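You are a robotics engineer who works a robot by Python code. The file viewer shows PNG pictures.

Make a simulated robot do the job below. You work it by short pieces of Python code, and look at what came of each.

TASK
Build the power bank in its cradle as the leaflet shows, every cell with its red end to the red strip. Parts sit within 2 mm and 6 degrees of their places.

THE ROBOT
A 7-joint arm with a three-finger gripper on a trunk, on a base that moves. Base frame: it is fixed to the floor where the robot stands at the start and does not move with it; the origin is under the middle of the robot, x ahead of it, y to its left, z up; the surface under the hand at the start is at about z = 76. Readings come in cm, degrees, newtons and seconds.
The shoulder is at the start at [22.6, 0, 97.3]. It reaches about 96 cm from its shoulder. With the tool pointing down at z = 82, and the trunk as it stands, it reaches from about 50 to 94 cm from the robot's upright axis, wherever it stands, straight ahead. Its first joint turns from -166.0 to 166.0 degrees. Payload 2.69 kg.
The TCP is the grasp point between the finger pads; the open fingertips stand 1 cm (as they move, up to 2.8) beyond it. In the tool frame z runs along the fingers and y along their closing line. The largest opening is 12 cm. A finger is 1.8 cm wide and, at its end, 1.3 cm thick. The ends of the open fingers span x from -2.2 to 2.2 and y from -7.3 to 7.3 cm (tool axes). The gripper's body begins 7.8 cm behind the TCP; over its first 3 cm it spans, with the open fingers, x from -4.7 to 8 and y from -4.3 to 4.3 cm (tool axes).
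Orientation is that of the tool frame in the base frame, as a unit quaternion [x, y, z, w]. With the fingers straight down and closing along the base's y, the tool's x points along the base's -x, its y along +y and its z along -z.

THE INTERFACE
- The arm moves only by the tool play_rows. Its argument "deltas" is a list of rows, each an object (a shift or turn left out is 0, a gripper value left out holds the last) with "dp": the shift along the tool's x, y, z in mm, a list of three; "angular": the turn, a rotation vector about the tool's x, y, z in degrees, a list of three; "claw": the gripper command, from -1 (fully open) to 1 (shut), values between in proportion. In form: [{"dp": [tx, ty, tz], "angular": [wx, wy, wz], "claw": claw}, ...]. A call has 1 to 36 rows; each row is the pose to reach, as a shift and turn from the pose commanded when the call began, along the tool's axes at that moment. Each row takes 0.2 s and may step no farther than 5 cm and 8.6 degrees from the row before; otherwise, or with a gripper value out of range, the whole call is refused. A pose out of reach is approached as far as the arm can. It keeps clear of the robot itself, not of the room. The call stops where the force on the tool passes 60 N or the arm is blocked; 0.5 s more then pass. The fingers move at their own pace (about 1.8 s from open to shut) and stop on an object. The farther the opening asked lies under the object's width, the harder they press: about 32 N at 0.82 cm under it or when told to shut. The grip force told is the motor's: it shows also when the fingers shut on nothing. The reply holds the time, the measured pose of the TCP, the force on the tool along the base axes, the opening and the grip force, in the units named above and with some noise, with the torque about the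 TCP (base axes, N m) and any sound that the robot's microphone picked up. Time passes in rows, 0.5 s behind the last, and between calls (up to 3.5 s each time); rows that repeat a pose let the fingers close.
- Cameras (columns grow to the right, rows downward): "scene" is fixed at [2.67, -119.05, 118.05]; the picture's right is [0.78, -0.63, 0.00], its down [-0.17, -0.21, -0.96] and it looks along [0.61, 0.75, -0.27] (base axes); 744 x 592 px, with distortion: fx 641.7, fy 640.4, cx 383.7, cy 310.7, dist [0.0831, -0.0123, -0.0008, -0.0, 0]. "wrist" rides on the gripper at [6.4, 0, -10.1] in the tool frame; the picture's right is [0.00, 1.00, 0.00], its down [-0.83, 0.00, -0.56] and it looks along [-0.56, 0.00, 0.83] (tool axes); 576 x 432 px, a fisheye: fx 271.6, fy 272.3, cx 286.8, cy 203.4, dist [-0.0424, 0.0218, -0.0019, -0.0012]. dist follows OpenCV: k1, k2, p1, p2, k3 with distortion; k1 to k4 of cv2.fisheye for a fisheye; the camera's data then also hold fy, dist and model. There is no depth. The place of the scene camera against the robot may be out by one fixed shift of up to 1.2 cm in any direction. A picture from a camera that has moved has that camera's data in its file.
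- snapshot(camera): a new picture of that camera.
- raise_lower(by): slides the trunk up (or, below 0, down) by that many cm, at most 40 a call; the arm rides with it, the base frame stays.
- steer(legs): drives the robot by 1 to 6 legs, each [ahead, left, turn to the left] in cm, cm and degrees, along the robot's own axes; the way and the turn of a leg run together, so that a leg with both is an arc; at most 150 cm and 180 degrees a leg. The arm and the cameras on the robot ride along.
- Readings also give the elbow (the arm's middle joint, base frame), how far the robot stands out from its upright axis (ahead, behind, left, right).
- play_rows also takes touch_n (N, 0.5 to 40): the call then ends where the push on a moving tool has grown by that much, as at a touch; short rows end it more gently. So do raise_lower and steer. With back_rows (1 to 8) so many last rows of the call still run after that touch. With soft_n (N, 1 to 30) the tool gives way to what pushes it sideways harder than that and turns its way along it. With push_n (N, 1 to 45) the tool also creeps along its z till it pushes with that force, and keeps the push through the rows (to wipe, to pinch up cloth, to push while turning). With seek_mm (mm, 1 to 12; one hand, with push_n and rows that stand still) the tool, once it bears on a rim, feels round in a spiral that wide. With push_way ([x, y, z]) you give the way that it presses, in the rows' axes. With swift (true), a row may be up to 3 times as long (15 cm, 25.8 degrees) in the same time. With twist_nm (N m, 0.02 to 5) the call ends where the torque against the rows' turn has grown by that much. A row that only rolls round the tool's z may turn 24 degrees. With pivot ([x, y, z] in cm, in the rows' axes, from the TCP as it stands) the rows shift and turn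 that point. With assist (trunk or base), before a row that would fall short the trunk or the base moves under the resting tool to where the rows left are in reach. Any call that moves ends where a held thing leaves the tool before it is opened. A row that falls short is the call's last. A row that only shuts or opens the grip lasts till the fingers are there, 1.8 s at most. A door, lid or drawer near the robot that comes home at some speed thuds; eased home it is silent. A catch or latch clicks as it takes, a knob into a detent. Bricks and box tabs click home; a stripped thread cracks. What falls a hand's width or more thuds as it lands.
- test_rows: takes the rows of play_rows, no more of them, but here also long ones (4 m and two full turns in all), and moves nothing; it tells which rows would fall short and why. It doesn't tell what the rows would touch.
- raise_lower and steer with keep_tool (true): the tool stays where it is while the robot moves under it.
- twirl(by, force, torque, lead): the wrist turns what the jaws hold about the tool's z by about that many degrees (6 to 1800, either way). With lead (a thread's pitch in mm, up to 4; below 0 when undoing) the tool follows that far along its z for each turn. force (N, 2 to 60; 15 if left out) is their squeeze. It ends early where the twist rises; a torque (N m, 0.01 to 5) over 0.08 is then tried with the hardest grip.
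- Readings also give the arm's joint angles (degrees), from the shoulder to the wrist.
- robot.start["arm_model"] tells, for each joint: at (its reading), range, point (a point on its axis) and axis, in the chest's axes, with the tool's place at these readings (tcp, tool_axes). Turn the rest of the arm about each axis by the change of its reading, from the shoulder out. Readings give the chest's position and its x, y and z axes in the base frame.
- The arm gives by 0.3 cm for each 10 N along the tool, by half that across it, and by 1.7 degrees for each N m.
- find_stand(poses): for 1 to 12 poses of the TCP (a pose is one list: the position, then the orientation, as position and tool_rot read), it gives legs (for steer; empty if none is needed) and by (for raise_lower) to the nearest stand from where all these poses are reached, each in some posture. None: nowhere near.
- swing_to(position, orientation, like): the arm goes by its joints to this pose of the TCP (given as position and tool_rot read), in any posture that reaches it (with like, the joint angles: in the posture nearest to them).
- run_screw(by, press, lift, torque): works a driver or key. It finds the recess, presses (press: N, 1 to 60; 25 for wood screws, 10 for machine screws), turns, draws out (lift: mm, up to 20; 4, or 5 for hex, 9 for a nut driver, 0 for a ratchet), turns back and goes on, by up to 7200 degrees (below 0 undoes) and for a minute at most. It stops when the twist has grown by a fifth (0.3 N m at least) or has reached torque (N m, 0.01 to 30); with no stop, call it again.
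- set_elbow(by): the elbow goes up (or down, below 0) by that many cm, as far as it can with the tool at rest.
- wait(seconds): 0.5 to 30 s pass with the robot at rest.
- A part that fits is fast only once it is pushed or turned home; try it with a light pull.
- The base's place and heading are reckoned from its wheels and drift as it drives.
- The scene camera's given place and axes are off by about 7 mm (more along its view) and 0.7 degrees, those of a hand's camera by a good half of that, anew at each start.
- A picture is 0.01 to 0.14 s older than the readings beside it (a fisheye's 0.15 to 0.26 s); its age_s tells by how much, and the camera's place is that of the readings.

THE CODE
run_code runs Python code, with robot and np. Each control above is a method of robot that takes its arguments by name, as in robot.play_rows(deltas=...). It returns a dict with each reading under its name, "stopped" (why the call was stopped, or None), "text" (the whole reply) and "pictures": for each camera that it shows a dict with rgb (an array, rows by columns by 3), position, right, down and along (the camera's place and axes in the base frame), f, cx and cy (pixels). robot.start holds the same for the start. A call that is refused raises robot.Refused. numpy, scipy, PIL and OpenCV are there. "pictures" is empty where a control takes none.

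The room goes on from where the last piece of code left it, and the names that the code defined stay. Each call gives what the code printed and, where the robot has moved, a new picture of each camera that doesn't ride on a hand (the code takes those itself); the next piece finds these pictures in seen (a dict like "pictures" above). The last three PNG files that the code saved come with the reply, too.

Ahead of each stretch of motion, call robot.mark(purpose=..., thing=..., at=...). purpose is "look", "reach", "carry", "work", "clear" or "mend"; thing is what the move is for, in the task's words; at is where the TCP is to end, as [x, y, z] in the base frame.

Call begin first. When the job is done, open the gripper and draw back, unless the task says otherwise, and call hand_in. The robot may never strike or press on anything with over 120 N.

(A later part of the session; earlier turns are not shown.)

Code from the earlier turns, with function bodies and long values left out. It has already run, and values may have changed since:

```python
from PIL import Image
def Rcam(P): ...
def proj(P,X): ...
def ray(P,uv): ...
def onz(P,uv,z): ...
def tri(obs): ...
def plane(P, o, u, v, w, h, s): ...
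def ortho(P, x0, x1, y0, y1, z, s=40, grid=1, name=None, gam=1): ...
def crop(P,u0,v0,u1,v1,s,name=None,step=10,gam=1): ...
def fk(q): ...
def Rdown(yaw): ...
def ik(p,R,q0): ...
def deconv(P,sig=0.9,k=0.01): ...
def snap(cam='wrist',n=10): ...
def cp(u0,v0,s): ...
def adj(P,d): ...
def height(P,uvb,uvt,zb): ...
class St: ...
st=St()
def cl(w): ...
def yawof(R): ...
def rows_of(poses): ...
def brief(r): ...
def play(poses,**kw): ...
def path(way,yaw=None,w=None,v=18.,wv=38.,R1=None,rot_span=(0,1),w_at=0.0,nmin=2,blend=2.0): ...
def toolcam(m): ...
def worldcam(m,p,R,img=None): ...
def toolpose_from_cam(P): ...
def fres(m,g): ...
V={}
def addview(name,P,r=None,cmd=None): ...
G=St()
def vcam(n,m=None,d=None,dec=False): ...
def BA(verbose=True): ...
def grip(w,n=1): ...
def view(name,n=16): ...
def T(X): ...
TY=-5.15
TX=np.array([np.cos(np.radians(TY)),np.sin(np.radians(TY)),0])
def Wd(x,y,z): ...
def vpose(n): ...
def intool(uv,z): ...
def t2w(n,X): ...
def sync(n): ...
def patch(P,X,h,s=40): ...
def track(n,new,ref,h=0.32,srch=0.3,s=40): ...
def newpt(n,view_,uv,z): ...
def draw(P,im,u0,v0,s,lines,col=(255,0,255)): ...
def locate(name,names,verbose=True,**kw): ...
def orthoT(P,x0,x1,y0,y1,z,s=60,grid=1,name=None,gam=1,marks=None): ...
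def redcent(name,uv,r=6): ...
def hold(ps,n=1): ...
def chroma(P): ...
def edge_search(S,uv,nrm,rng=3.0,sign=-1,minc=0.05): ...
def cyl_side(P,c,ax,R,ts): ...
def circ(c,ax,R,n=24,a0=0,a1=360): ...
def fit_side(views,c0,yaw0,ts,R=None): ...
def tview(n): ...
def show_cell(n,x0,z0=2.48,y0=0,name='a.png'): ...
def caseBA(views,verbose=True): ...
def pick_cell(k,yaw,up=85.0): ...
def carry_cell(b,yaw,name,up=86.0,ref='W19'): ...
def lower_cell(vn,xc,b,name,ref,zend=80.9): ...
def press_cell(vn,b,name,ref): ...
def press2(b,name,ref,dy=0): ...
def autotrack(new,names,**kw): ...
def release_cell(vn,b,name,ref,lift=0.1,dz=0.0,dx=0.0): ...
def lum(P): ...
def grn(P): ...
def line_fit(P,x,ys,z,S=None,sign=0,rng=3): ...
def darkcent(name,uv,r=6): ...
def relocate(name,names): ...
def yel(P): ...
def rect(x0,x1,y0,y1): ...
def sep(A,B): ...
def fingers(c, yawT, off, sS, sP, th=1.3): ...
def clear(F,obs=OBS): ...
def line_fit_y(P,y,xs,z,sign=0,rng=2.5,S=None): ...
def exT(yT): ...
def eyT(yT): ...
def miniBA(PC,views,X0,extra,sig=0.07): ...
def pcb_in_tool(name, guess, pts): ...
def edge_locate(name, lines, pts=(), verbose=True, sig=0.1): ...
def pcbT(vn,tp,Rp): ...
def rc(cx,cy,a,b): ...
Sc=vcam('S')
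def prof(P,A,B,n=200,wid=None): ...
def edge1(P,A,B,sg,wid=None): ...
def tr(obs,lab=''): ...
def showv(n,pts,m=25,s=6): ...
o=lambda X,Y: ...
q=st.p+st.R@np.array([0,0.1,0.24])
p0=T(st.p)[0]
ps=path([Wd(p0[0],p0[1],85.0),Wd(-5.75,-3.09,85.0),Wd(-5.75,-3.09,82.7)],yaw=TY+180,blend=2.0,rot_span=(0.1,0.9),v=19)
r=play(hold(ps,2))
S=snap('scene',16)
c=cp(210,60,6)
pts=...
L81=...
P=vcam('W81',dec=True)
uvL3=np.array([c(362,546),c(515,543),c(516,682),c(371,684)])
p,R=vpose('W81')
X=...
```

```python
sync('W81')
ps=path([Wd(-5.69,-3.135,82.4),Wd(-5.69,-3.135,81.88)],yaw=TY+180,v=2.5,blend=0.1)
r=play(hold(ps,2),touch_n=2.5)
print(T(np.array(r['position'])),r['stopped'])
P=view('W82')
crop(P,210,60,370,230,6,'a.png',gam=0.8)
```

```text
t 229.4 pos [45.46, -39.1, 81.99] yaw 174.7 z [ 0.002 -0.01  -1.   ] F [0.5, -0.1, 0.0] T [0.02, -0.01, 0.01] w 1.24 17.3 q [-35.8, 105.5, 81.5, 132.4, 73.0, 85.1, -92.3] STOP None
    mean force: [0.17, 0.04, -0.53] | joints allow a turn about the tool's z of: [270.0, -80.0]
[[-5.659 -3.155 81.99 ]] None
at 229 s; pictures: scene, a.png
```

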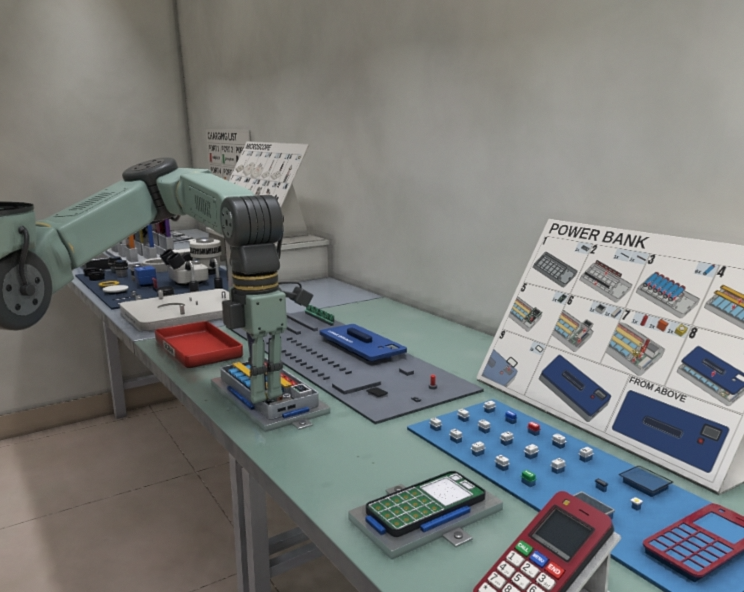

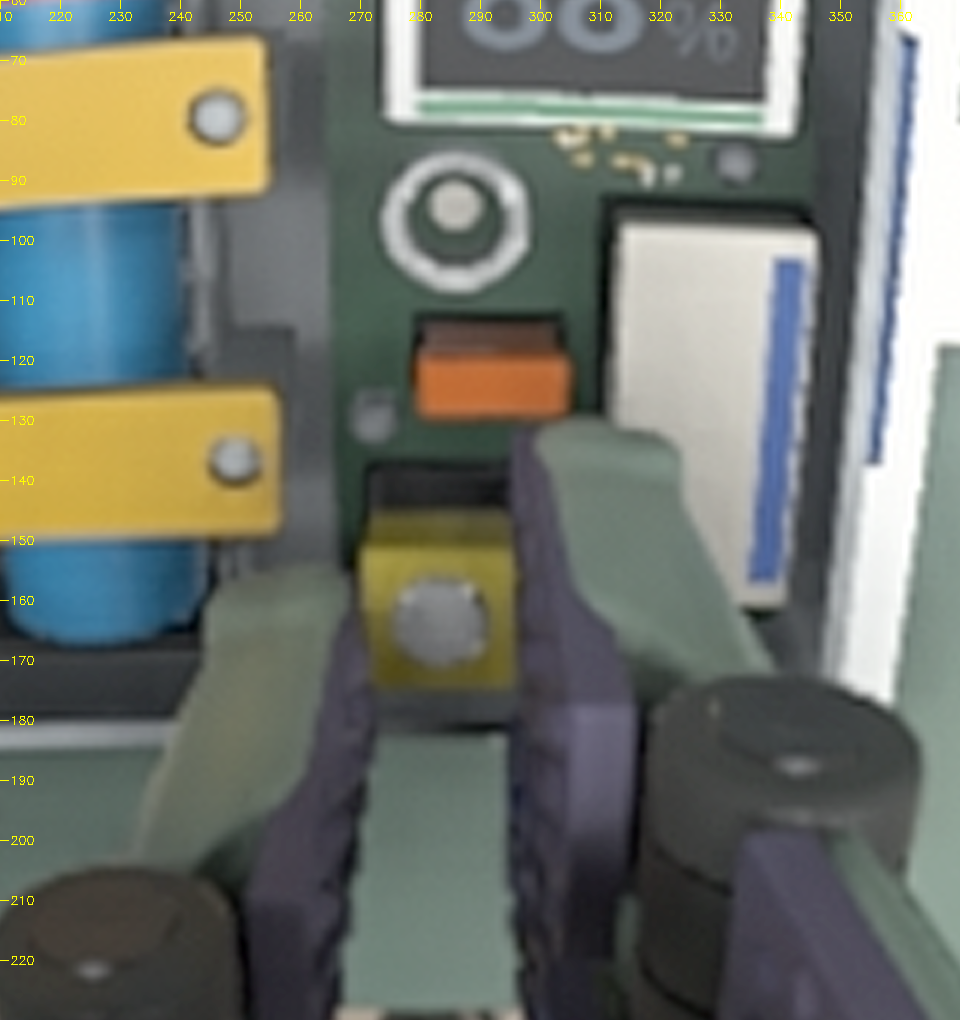

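```python
c=cp(210,60,6)
pts=[(G.X['pinA'],np.array(c(218,117))),(G.X['pinB'],np.array(c(235,459)))]
edge_locate('W82',L81,pts,sig=0.12)
P=vcam('W82',dec=True)
print('lsock near edge',T(onz(P,np.array([c(440,463),c(366,490)]),77.62)))
print('tube top',T(onz(P,np.array([c(456,221)]),78.4)),'inner dot',T(onz(P,np.array([c(455,205)]),77.7)))
print('fuse',T(onz(P,np.array([c(494,387)]),78.95)))
print('LED',T(t2w('W82',np.array([[0.70,-0.023,2.3],[0.70,-0.023,3.05]]))))
```

```text
W82 [(10, -0.2), (12, -0.5), (12, 0.15), (12, 0.09), (12, 0.19), (4, -0.21), (4, -0.12), (10, 0.23)] T [-5.618 -3.091 81.876] yaw 174.91 z [ 0.0014 -0.0067 -1.    ] d [ 0.02  0.07 -0.12]
lsock near edge [[-4.316 -3.066 77.62 ]
 [-4.575 -2.394 77.62 ]]
tube top [[-1.907 -3.206 78.4  ]] inner dot [[-1.906 -3.2   77.7  ]]
fuse [[-3.174 -3.508 78.95 ]]
LED [[-4.913 -3.082 79.577]
 [-4.912 -3.087 78.827]]
at 229 s; pictures: none, as the robot has not moved
```

```python
q=st.p+TX*(-0.12)
r=play([(q,st.R,None),(q,st.R,None)])
P=view('W83')
c=cp(210,60,6)
V['W83']['d']=V['W82']['d'].copy()
edge_locate('W83',L81,[],sig=0.12)
print('LED',T(t2w('W83',np.array([[0.70,-0.023,2.3],[0.70,-0.023,3.05]]))))
crop(vcam('W83',dec=True),210,60,370,230,6,'a.png',gam=0.8)
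```

```text
t 229.9 pos [45.37, -39.09, 82.0] yaw 174.7 z [ 0.002 -0.01  -1.   ] F [-0.6, -0.7, 0.9] T [0.01, 0.01, 0.03] w 1.24 17.0 q [-35.7, 105.6, 81.5, 132.6, 73.0, 85.1, -92.5] STOP None
    joints allow a turn about the tool's z of: [270.0, -80.0]
W83 [(10, -0.18), (12, -0.41), (12, 0.07), (12, 0.14), (12, 0.3), (4, -0.19), (4, -0.08), (10, 0.26)] T [-5.708 -3.108 81.876] yaw 174.93 z [ 0.0019 -0.0067 -1.    ] d [ 0.07  0.04 -0.12]
LED [[-5.002 -3.099 79.577]
 [-5.    -3.104 78.827]]
at 230 s; pictures: scene, a.png
```

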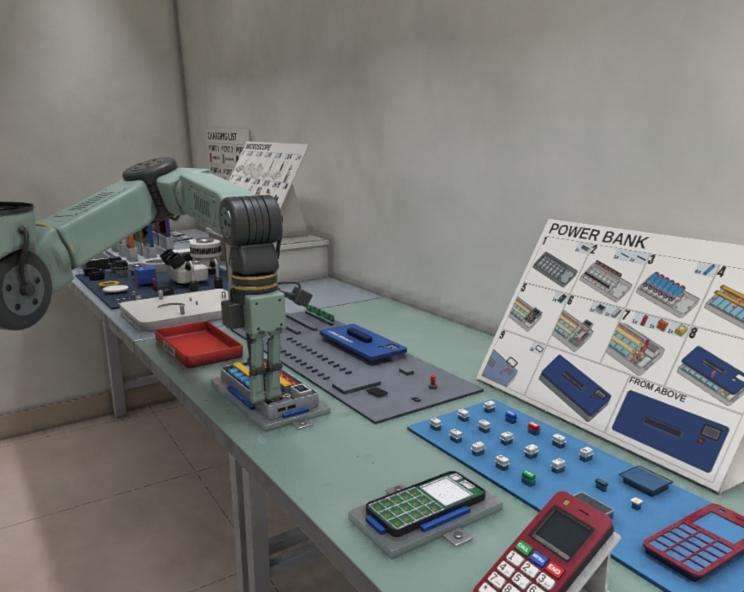

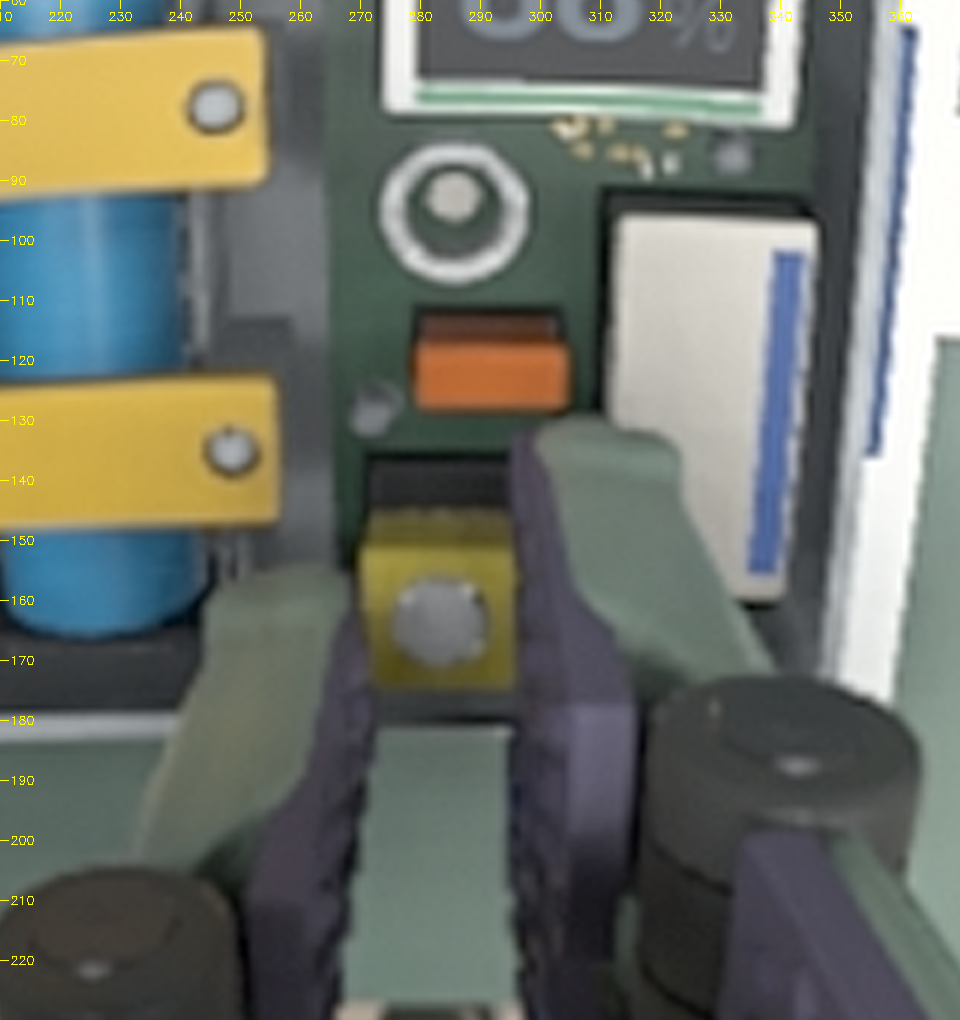

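```python
r=play([(st.p,st.R,cl(1.7)),(st.p,st.R,None),(st.p,st.R,None)])
P=view('W84')
for k in ['p','R','d']: V['W84'][k]=V['W83'][k].copy()
crop(vcam('W84',dec=True),240,100,340,200,10,'a.png',gam=0.8)
S=snap('scene',16); crop(deconv(S,0.7,0.015),245,370,310,420,16,'c.png',gam=0.8)
```

```text
t 230.9 pos [45.37, -39.09, 82.02] yaw 174.7 z [ 0.002 -0.008 -1.   ] F [1.0, 0.3, 0.3] T [-0.01, 0.0, 0.02] w 1.73 0.0 q [-35.7, 105.6, 81.4, 132.6, 72.9, 85.1, -92.5] STOP None
    mean force: [0.03, -0.19, 0.4] | joints allow a turn about the tool's z of: [270.0, -80.0]
at 231 s; pictures: scene, a.png, c.png
```

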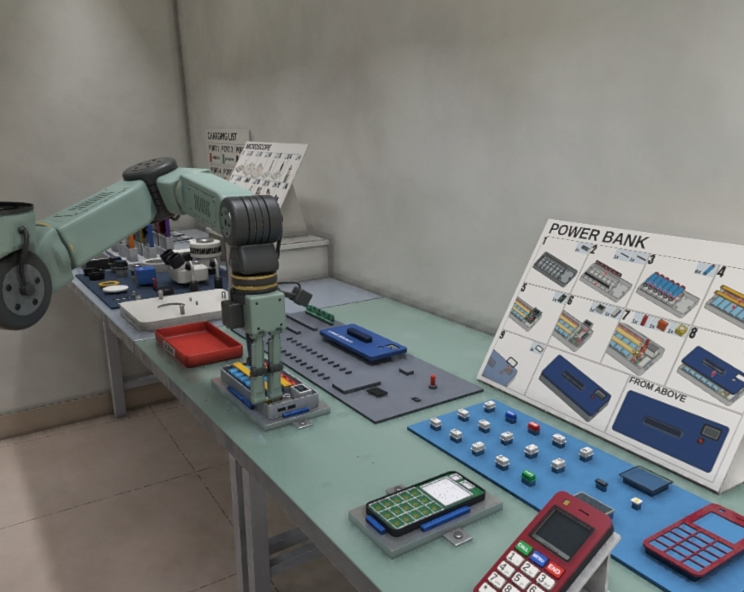

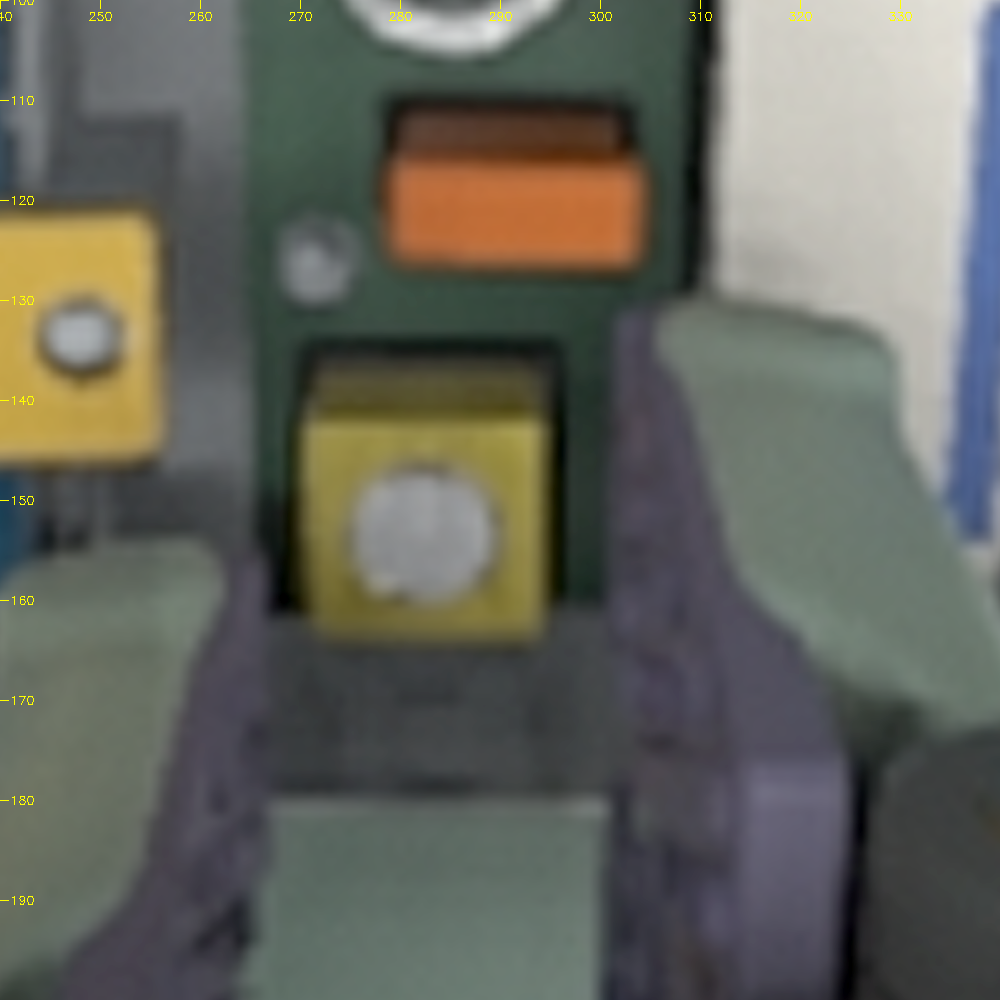

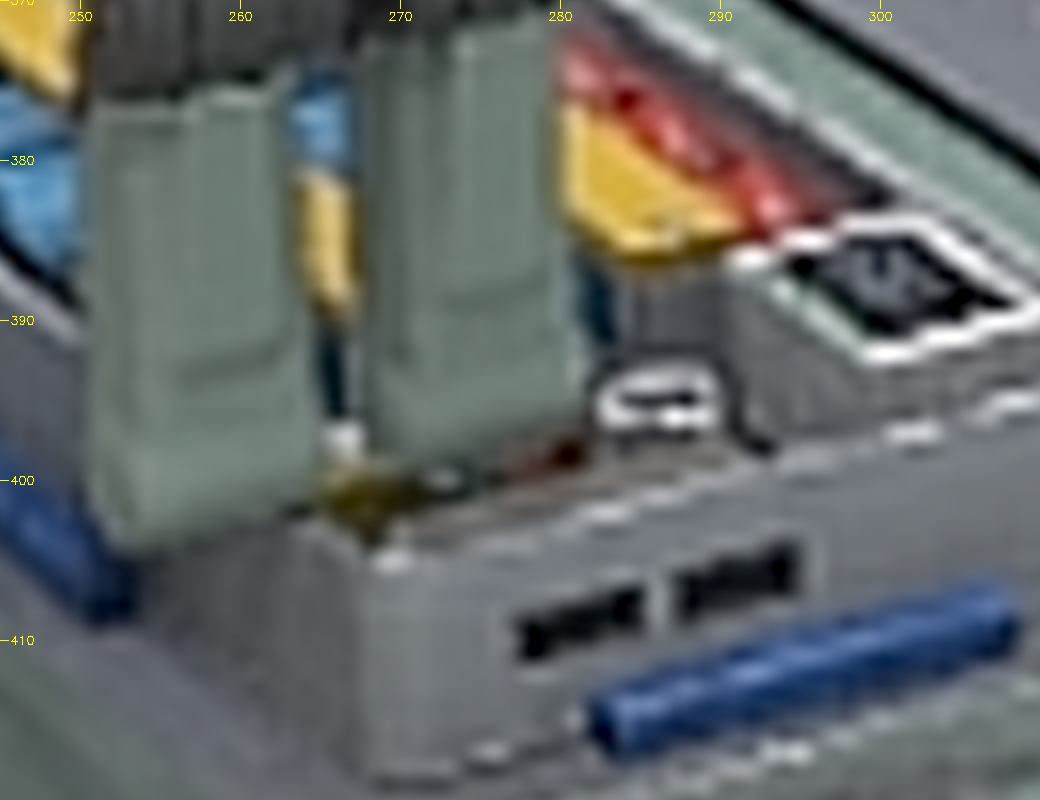

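```python
edge_locate('W84',L81,[],sig=0.12)
c=cp(240,100,10)
P=vcam('W84',dec=True)
X=tr([('W84',c(424,534)),('S',cp(245,370,16)(345,438))],'dome')
uv=np.array([c(302,420),c(550,418),c(545,640),c(314,641)])
for z in [78.4,78.5,78.6,78.7,78.8]:
    X=T(onz(P,uv,z)); print(z,X.mean(0).round(3),round((X[0,0]+X[1,0]-X[2,0]-X[3,0])/2,3),round(-(X[1,1]+X[2,1]-X[0,1]-X[3,1])/2,3), np.degrees(np.arctan2(X[0,0]+X[3,0]-X[1,0]-X[2,0],X[0,1]+X[3,1]-X[1,1]-X[2,1])).round(1))
print('sock',T(onz(P,np.array([c(430,340),c(300,360),c(565,360)]),77.62)))
```

```text
W84 [(10, -0.15), (12, -0.35), (12, 0.04), (12, 0.07), (12, 0.35), (4, -0.07), (4, -0.12), (10, 0.23)] T [-5.774 -3.129 81.896] yaw 174.92 z [ 0.002 -0.007 -1.   ] d [ 0.01  0.02 -0.1 ]
dome [-4.99 -3.06 78.65] [[0.0, -0.1], [-0.0, -0.0]]
78.4 [-5.089 -3.077 78.4  ] 1.274 1.256 -0.2
78.5 [-5.046 -3.078 78.5  ] 1.264 1.247 -0.2
78.6 [-5.003 -3.079 78.6  ] 1.255 1.237 -0.2
78.7 [-4.96 -3.08 78.7 ] 1.245 1.228 -0.2
78.8 [-4.916 -3.081 78.8  ] 1.236 1.218 -0.2
sock [[-4.293 -3.088 77.62 ]
 [-4.404 -2.385 77.62 ]
 [-4.408 -3.816 77.62 ]]
at 231 s; pictures: none, as the robot has not moved
```

```python
sync('W84')
robot.mark(purpose='work',thing='LED',at=list(map(float,Wd(-5.0,-5.43,81.4))))
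R180=Rdown(TY+180)
ps=path([Wd(-5.7,-3.3,82.45),Wd(-5.0,-5.43,82.45),Wd(-5.0,-5.43,82.1)],yaw=TY+180,w=3.4,w_at=0.1,v=3.5,blend=0.4)
ps+=[(Wd(-5.0,-5.43,z),R180,None) for z in np.arange(81.9,80.7,-0.14)]
r=play(hold(ps,1),touch_n=10)
print(T(np.array(r['position'])),r['stopped'],[l for l in r['text'].split('\n') if 'heard' in l])
P=view('W85')
crop(P,190,80,370,230,6,'a.png',gam=0.8)
S=snap('scene',16); crop(deconv(S,0.7,0.015),245,370,310,420,16,'c.png',gam=0.8)
```

```text
t 234.4 pos [45.85, -41.39, 81.5] yaw 175.0 z [-0.004  0.    -1.   ] F [-0.2, -0.2, 3.0] T [0.05, 0.03, -0.01] w 3.4 0.1 q [-30.8, 106.1, 83.6, 129.1, 73.3, 84.8, -93.5] STOP stopped in row 14: the force on the tool changed by as much as was asked; the commanded pose now lies on the row's line, as far along as the tool got
    joints allow a turn about the tool's z of: [270.0, -80.0] | heard: snap | stopped in row 14: the force on the tool changed by as much as was asked; the commanded pose now lies on the row's line, as far along as the tool got
[[-5.065 -5.401 81.5  ]] stopped in row 14: the force on the tool changed by as much as was asked; the commanded pose now lies on the row's line, as far along as the tool got ['heard: snap']
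at 234 s; pictures: scene, a.png, c.png
```

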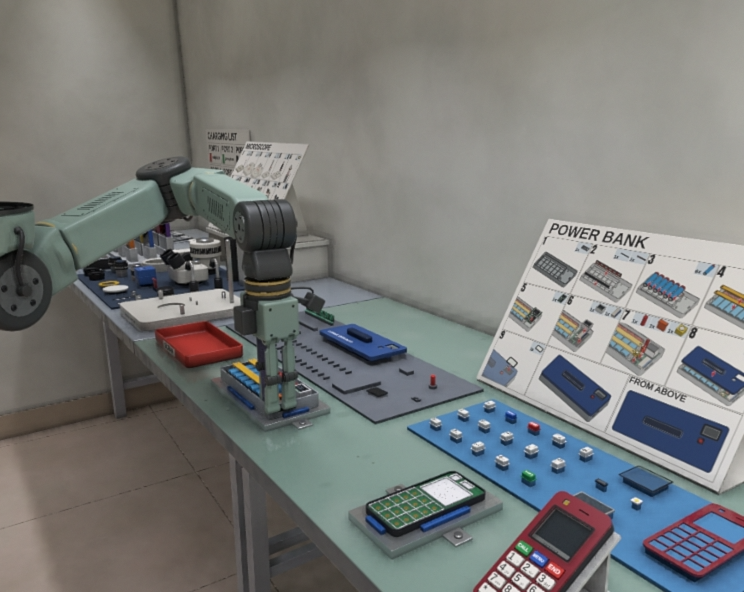

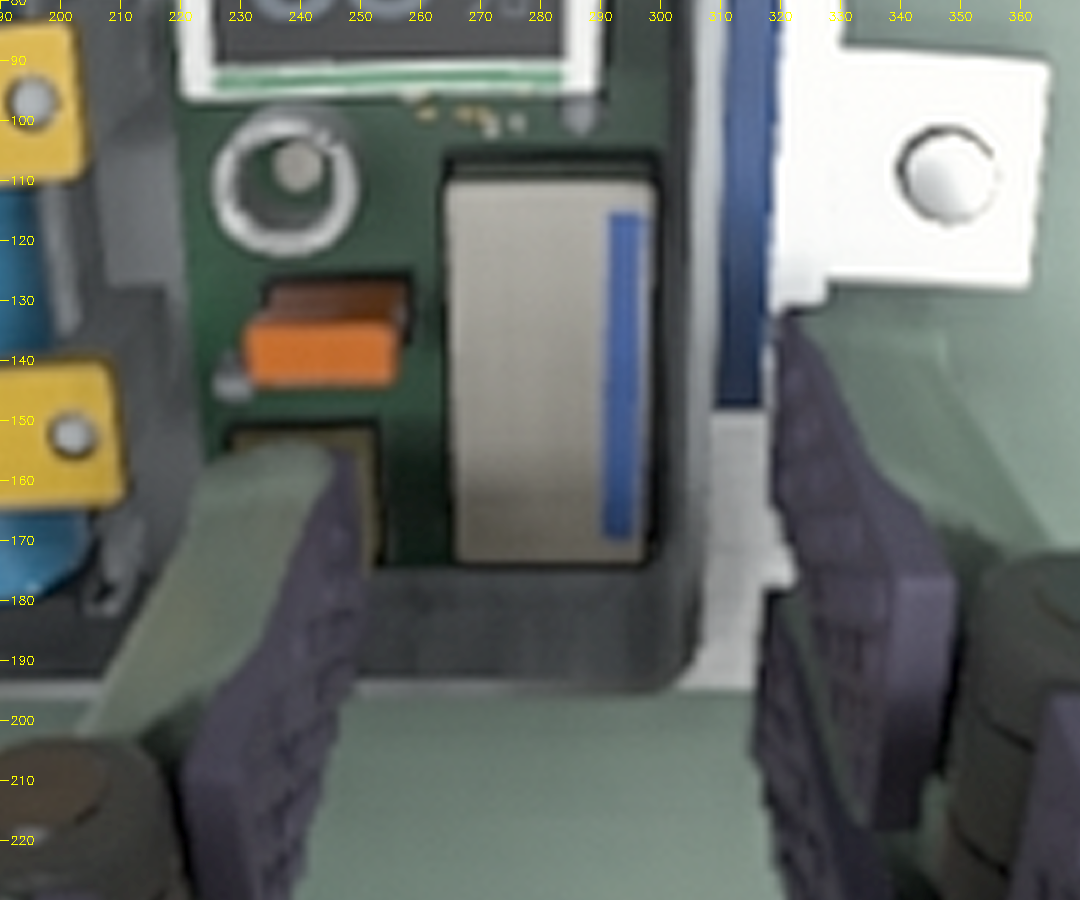

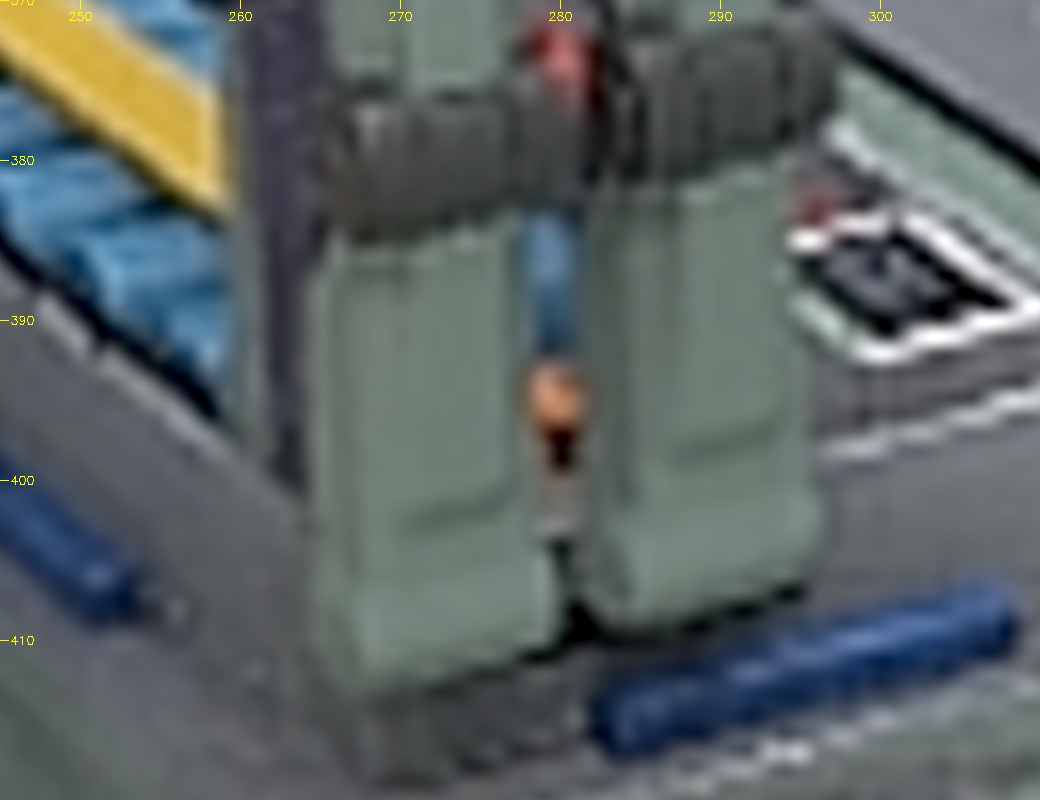

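```python
BL=onz(Sc,np.array([[477.,379.]]),75.9)[0]; BR=onz(Sc,np.array([[720.,492.]]),75.9)[0]
print(T(BL),T(BR),T(onz(vcam('W66'),np.array([[287.5,16.]]),75.9)))
# top-left corner: on the plane normal to the bottom edge through BL
e=(BR-BL)/np.linalg.norm(BR-BL)
ray=onz(Sc,np.array([[548.5,219.]]),100.)[0]-Sc['position']
t=((BL-Sc['position'])@e)/(ray@e); print(T(Sc['position']+t*ray))
```

```text
[[ 30.357 -11.058  75.9  ]] [[ 29.601 -53.121  75.9  ]] [[ 30.107 -10.944  75.9  ]]
[[ 45.438 -11.329 102.119]]
at 234 s; pictures: none, as the robot has not moved
```

```python
robot.mark(purpose='reach',thing='button',at=list(map(float,Wd(20.61,-10.08,80.8))))
p0=T(st.p)[0]
ps=path([Wd(p0[0],p0[1],85.0),Wd(20.61,-10.08,85.0),Wd(20.61,-10.08,82.2)],yaw=TY+180,w=1.7,w_at=0.2,blend=2.0)
r=play(hold(ps,2))
print(T(np.array(r['position'])),r['stopped'])
P=view('W86')
crop(P,240,110,340,200,9,'a.png',gam=0.8)
S=snap('scene',16); crop(deconv(S,0.7,0.015),255,370,320,420,16,'c.png',gam=0.8)
```

```text
t 237.1 pos [70.92, -48.37, 82.17] yaw 175.0 z [-0.006  0.    -1.   ] F [-0.4, 0.3, -0.2] T [-0.02, -0.03, -0.01] w 1.7 0.0 q [-9.4, 101.9, 92.8, 72.9, 77.5, 91.0, -58.3] STOP None
    mean force: [-0.38, 0.13, -0.43] | joints allow a turn about the tool's z of: [230.0, -120.0]
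[[ 20.53  -10.102  82.17 ]] None
at 237 s; pictures: scene, a.png, c.png
```

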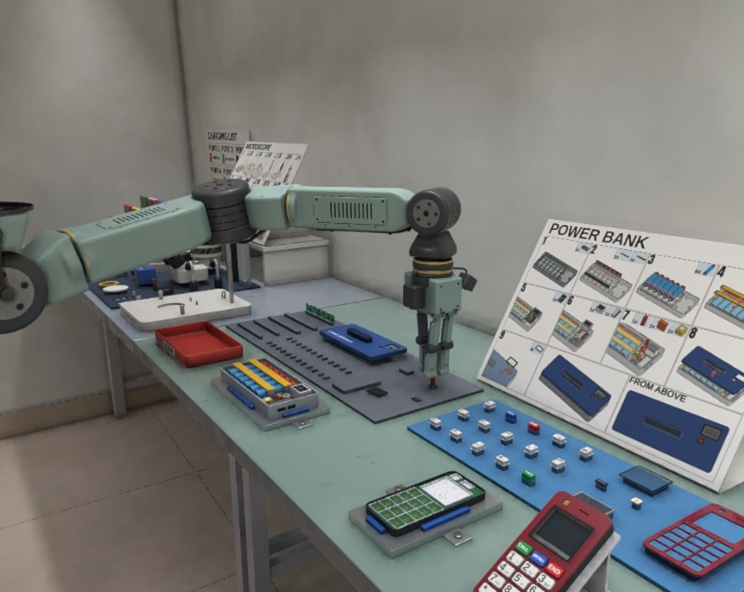

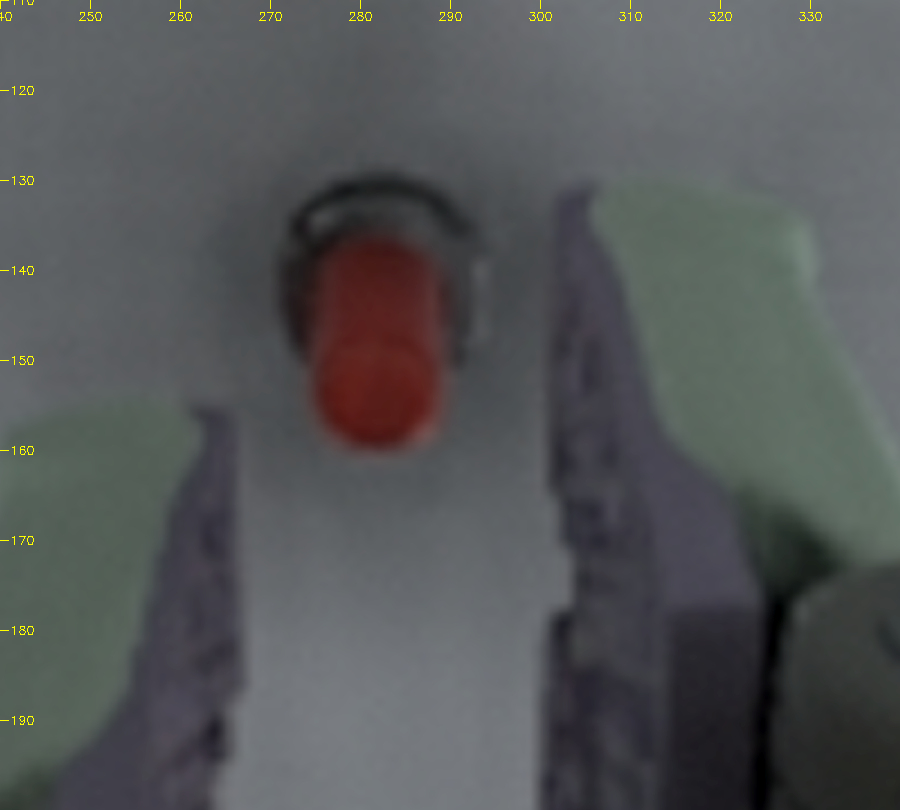

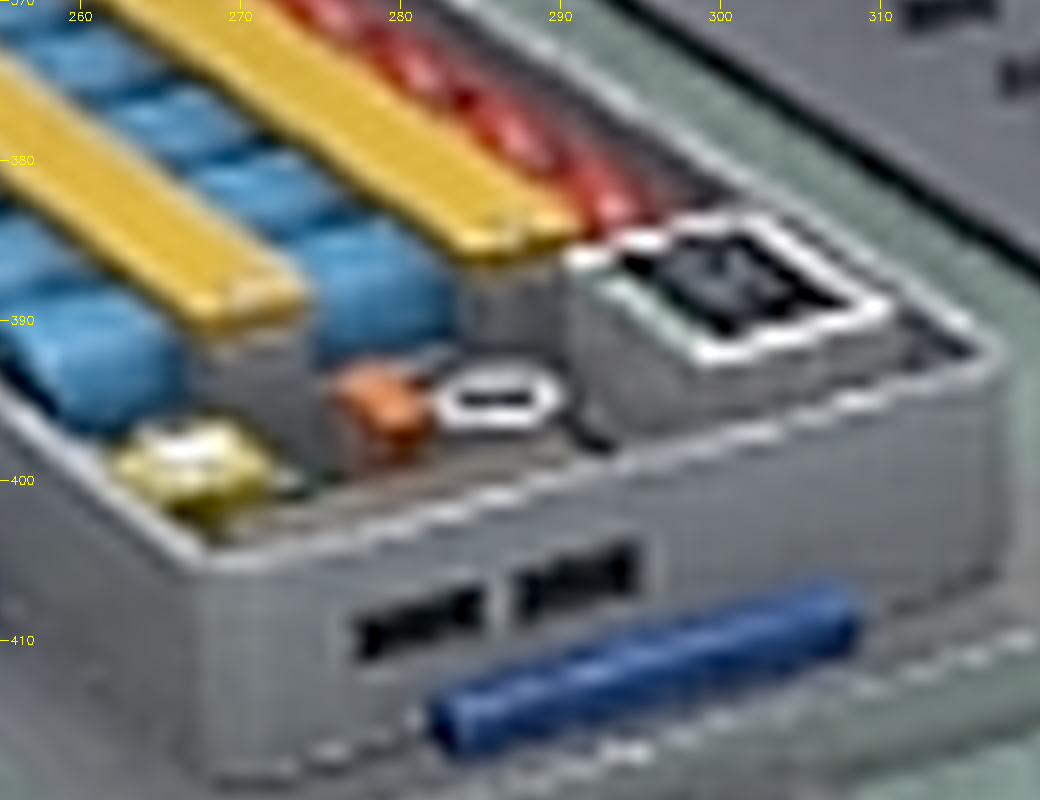

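```python
c=cp(240,110,9)
p,R=vpose('W86');print(T(p),yawof(R)-TY)
X=tr([('W86',c(377,393)),('W66',cp(360,115,8)(240,285)),('S',cp(365,355,9)(608,182))],'button top');print((X-p)@R)
X=tr([('W86',c(377,393)),('W66',cp(360,115,8)(240,285))],'button top');print((X-p)@R)
for z in [78.3,78.4,78.5,78.6]:
    X=intool(np.array([c(377,393),c(312,393),c(442,393),c(377,452)]),p[2]-z);print(z,X[0].round(3),T(t2w('W86',X[0])),(X[2,1]-X[1,1]).round(3),X[3].round(3))
print('holder',T(onz(vcam('W86'),np.array([c(381,178),c(278,295),c(484,295)]),76.25)))
```

```text
[[ 20.535 -10.159  82.143]] 180.13500231914801
Traceback (most recent call last):
  File "code144", line 3, in <module>
    X=tr([('W86',c(377,393)),('W66',cp(360,115,8)(240,285)),('S',cp(365,355,9)(608,182))],'button top');print((X-p)@R)
  File "code114", line 3, in tr
    X=tri(ob); X=X[0] if isinstance(X,tuple) else X
  File "code2", line 37, in tri
    d=ray(P,uv)[0]; M=np.eye(3)-np.outer(d,d); A+=M; b+=M@P['position']
      ~~~^^^^^^
TypeError: 'numpy.ndarray' object is not callable
at 237 s; pictures: none, as the robot has not moved
```

```python
import linecache,ast
found=None
for i in range(1,146):
    src=''.join(linecache.getlines('code%d'%i))
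    if 'def ray(' in src:
        for n in ast.parse(src).body:
            if isinstance(n,ast.FunctionDef) and n.name=='ray': found=ast.get_source_segment(src,n)
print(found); exec(found)
c=cp(240,110,9)
p,R=vpose('W86')
X=tr([('W86',c(377,393)),('W66',cp(360,115,8)(240,285)),('S',cp(365,355,9)(608,182))],'button top');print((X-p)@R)
X=tr([('W86',c(377,393)),('W66',cp(360,115,8)(240,285))],'button top');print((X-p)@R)
for z in [78.3,78.4,78.5,78.6]:
    X=intool(np.array([c(377,393),c(312,393),c(442,393),c(377,452)]),p[2]-z);print(z,X[0].round(3),T(t2w('W86',X[0])),(X[2,1]-X[1,1]).round(3),X[3].round(3))
print('holder',T(onz(vcam('W86'),np.array([c(381,178),c(278,295),c(484,295)]),76.25)))
```

```text
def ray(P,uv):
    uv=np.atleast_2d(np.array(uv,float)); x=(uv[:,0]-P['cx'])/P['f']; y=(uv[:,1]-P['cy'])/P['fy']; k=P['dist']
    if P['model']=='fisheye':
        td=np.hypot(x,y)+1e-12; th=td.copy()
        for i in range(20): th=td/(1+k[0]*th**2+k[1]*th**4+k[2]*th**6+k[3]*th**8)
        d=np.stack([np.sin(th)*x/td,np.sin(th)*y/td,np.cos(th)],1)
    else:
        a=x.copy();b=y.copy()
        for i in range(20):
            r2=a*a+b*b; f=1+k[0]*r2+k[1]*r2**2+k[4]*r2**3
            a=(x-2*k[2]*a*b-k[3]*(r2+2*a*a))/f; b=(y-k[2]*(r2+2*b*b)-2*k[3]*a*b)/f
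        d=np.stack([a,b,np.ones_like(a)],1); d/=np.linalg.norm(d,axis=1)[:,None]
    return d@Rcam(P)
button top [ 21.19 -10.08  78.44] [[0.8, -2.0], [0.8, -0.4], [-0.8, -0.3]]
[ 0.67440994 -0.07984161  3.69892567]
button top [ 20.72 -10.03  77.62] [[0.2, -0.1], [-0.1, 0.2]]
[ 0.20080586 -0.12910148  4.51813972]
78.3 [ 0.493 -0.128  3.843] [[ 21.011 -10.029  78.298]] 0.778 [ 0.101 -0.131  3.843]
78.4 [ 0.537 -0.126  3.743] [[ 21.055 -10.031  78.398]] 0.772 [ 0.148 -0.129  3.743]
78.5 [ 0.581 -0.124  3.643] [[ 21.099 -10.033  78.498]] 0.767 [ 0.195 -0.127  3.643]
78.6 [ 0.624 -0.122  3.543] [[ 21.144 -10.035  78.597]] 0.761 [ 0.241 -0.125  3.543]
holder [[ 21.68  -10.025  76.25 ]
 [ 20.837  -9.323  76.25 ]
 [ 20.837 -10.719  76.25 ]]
at 237 s; pictures: none, as the robot has not moved
```

```python
sync('W86')
ps=path([Wd(20.37,-10.06,81.6),Wd(20.37,-10.06,80.72)],yaw=TY+180,v=4,blend=0.3)
r=play(hold(ps,2),touch_n=3)
print(T(np.array(r['position'])),r['stopped'])
P=view('W87')
crop(P,250,125,320,195,10,'a.png',gam=0.7)
S=snap('scene',16); crop(deconv(S,0.7,0.015),410,355,455,395,20,'c.png',gam=0.8)
```

```text
t 238.3 pos [70.82, -48.35, 80.7] yaw 174.6 z [ 0.004 -0.008 -1.   ] F [0.5, -0.5, -0.3] T [-0.01, -0.01, 0.0] w 1.7 0.0 q [-10.2, 101.1, 93.4, 74.6, 78.5, 89.3, -59.1] STOP None
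    mean force: [-0.01, 0.05, 0.01] | joints allow a turn about the tool's z of: [230.0, -110.0]
[[ 20.429 -10.092  80.7  ]] None
at 238 s; pictures: scene, a.png, c.png
```

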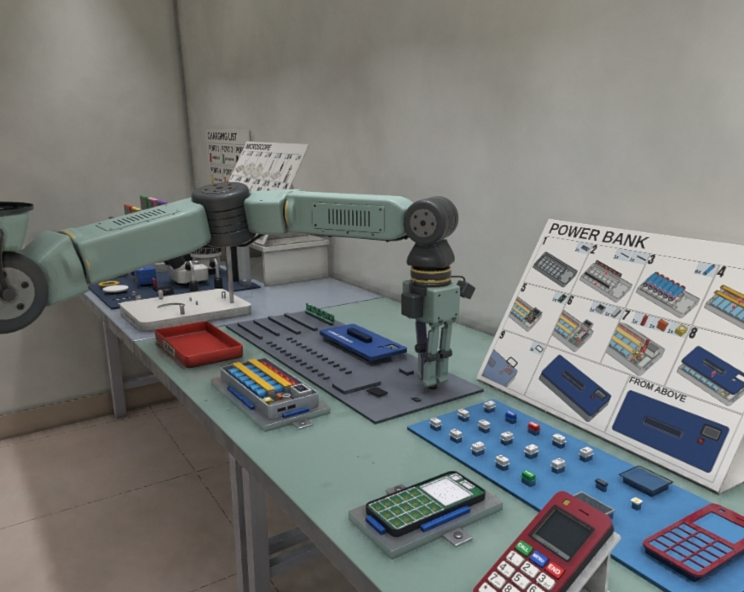

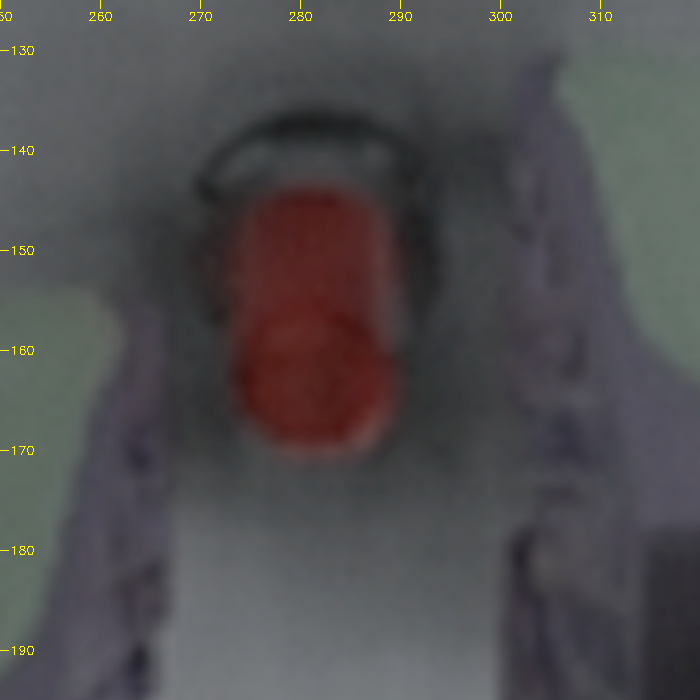

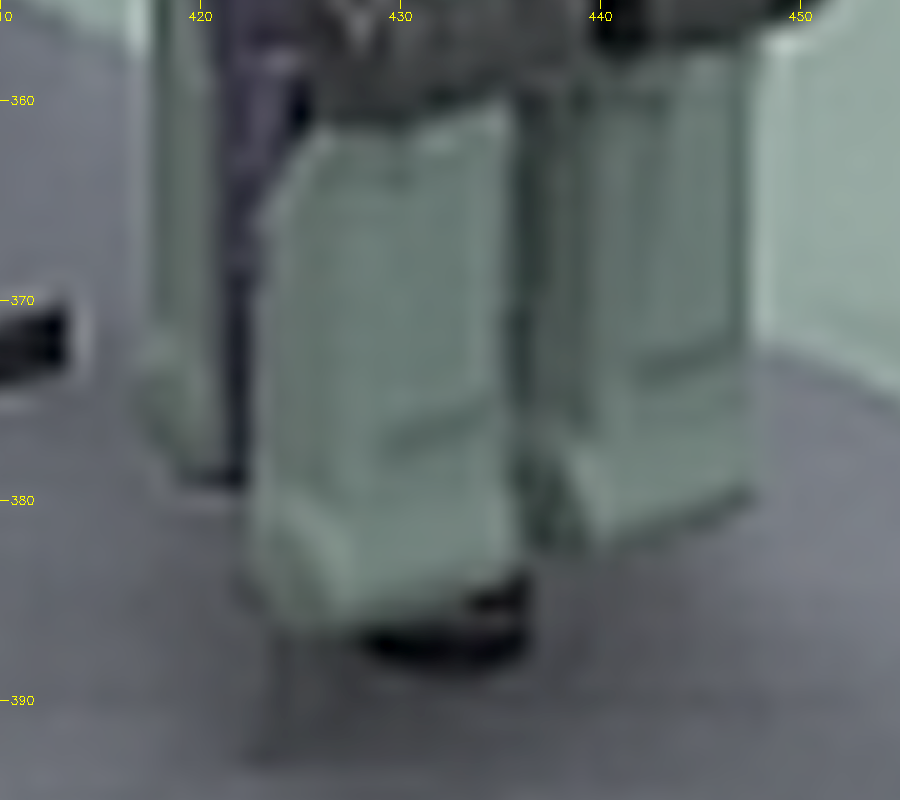

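```python
print(intool(np.array([[281.3,163.0]]),2.35))
q=st.p+st.R@np.array([0,-0.11,0.0])
r=play([(q,st.R,None),(q,st.R,cl(0.1)),(q,st.R,None)])
print(T(np.array(r['position'])))
P=view('W88')
crop(P,250,125,320,195,10,'a.png',gam=0.7)
```

```text
[[ 0.64931462 -0.13103552  2.35      ]]
t 239.4 pos [70.82, -48.24, 80.8] yaw 174.6 z [ 0.004 -0.008 -1.   ] F [0.6, 0.2, -0.5] T [-0.01, 0.0, 0.02] w 0.78 31.7 q [-10.4, 101.1, 93.4, 74.8, 78.5, 89.3, -59.0] STOP None
    mean force: [0.27, 0.54, 0.11] | joints allow a turn about the tool's z of: [230.0, -110.0]
[[20.419 -9.982 80.8  ]]
at 239 s; pictures: scene, a.png
```

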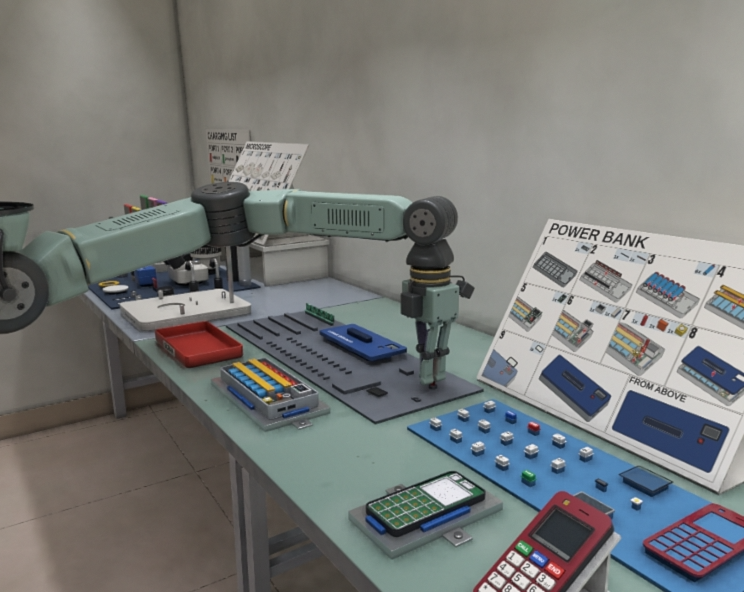

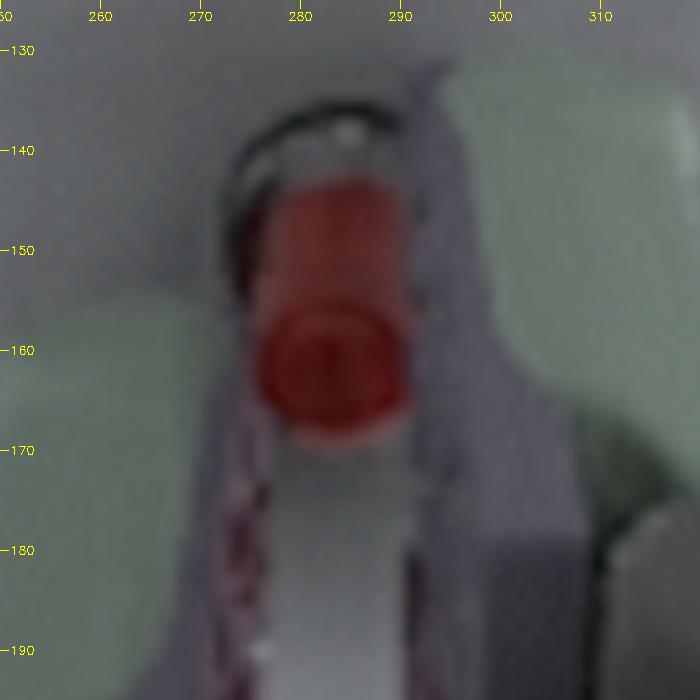

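```python
sync('W88')
robot.mark(purpose='carry',thing='button',at=list(map(float,Wd(-2.58,-3.22,82.35))))
p0=T(st.p)[0]
ps=path([Wd(p0[0],p0[1],86.0),Wd(-2.58,-3.22,86.0),Wd(-2.58,-3.22,83.4)],yaw=TY+180,blend=2.0,v=16)
r=play(hold(ps,2))
print(T(np.array(r['position'])),r['stopped'])
P=view('W89')
crop(P,220,90,350,200,8,'a.png',gam=0.7)
S=snap('scene',16); crop(deconv(S,0.7,0.015),255,365,315,415,18,'c.png',gam=0.8)
```

```text
t 242.3 pos [48.69, -39.36, 83.47] yaw 174.7 z [ 0.     0.004 -1.   ] F [1.0, 0.8, 1.0] T [0.01, 0.01, 0.04] w 0.78 31.6 q [-34.9, 106.6, 81.6, 126.4, 71.7, 86.9, -87.3] STOP None
    mean force: [0.01, -0.13, -0.12] | joints allow a turn about the tool's z of: [260.0, -90.0]
[[-2.419 -3.124 83.47 ]] None
at 242 s; pictures: scene, a.png, c.png
```

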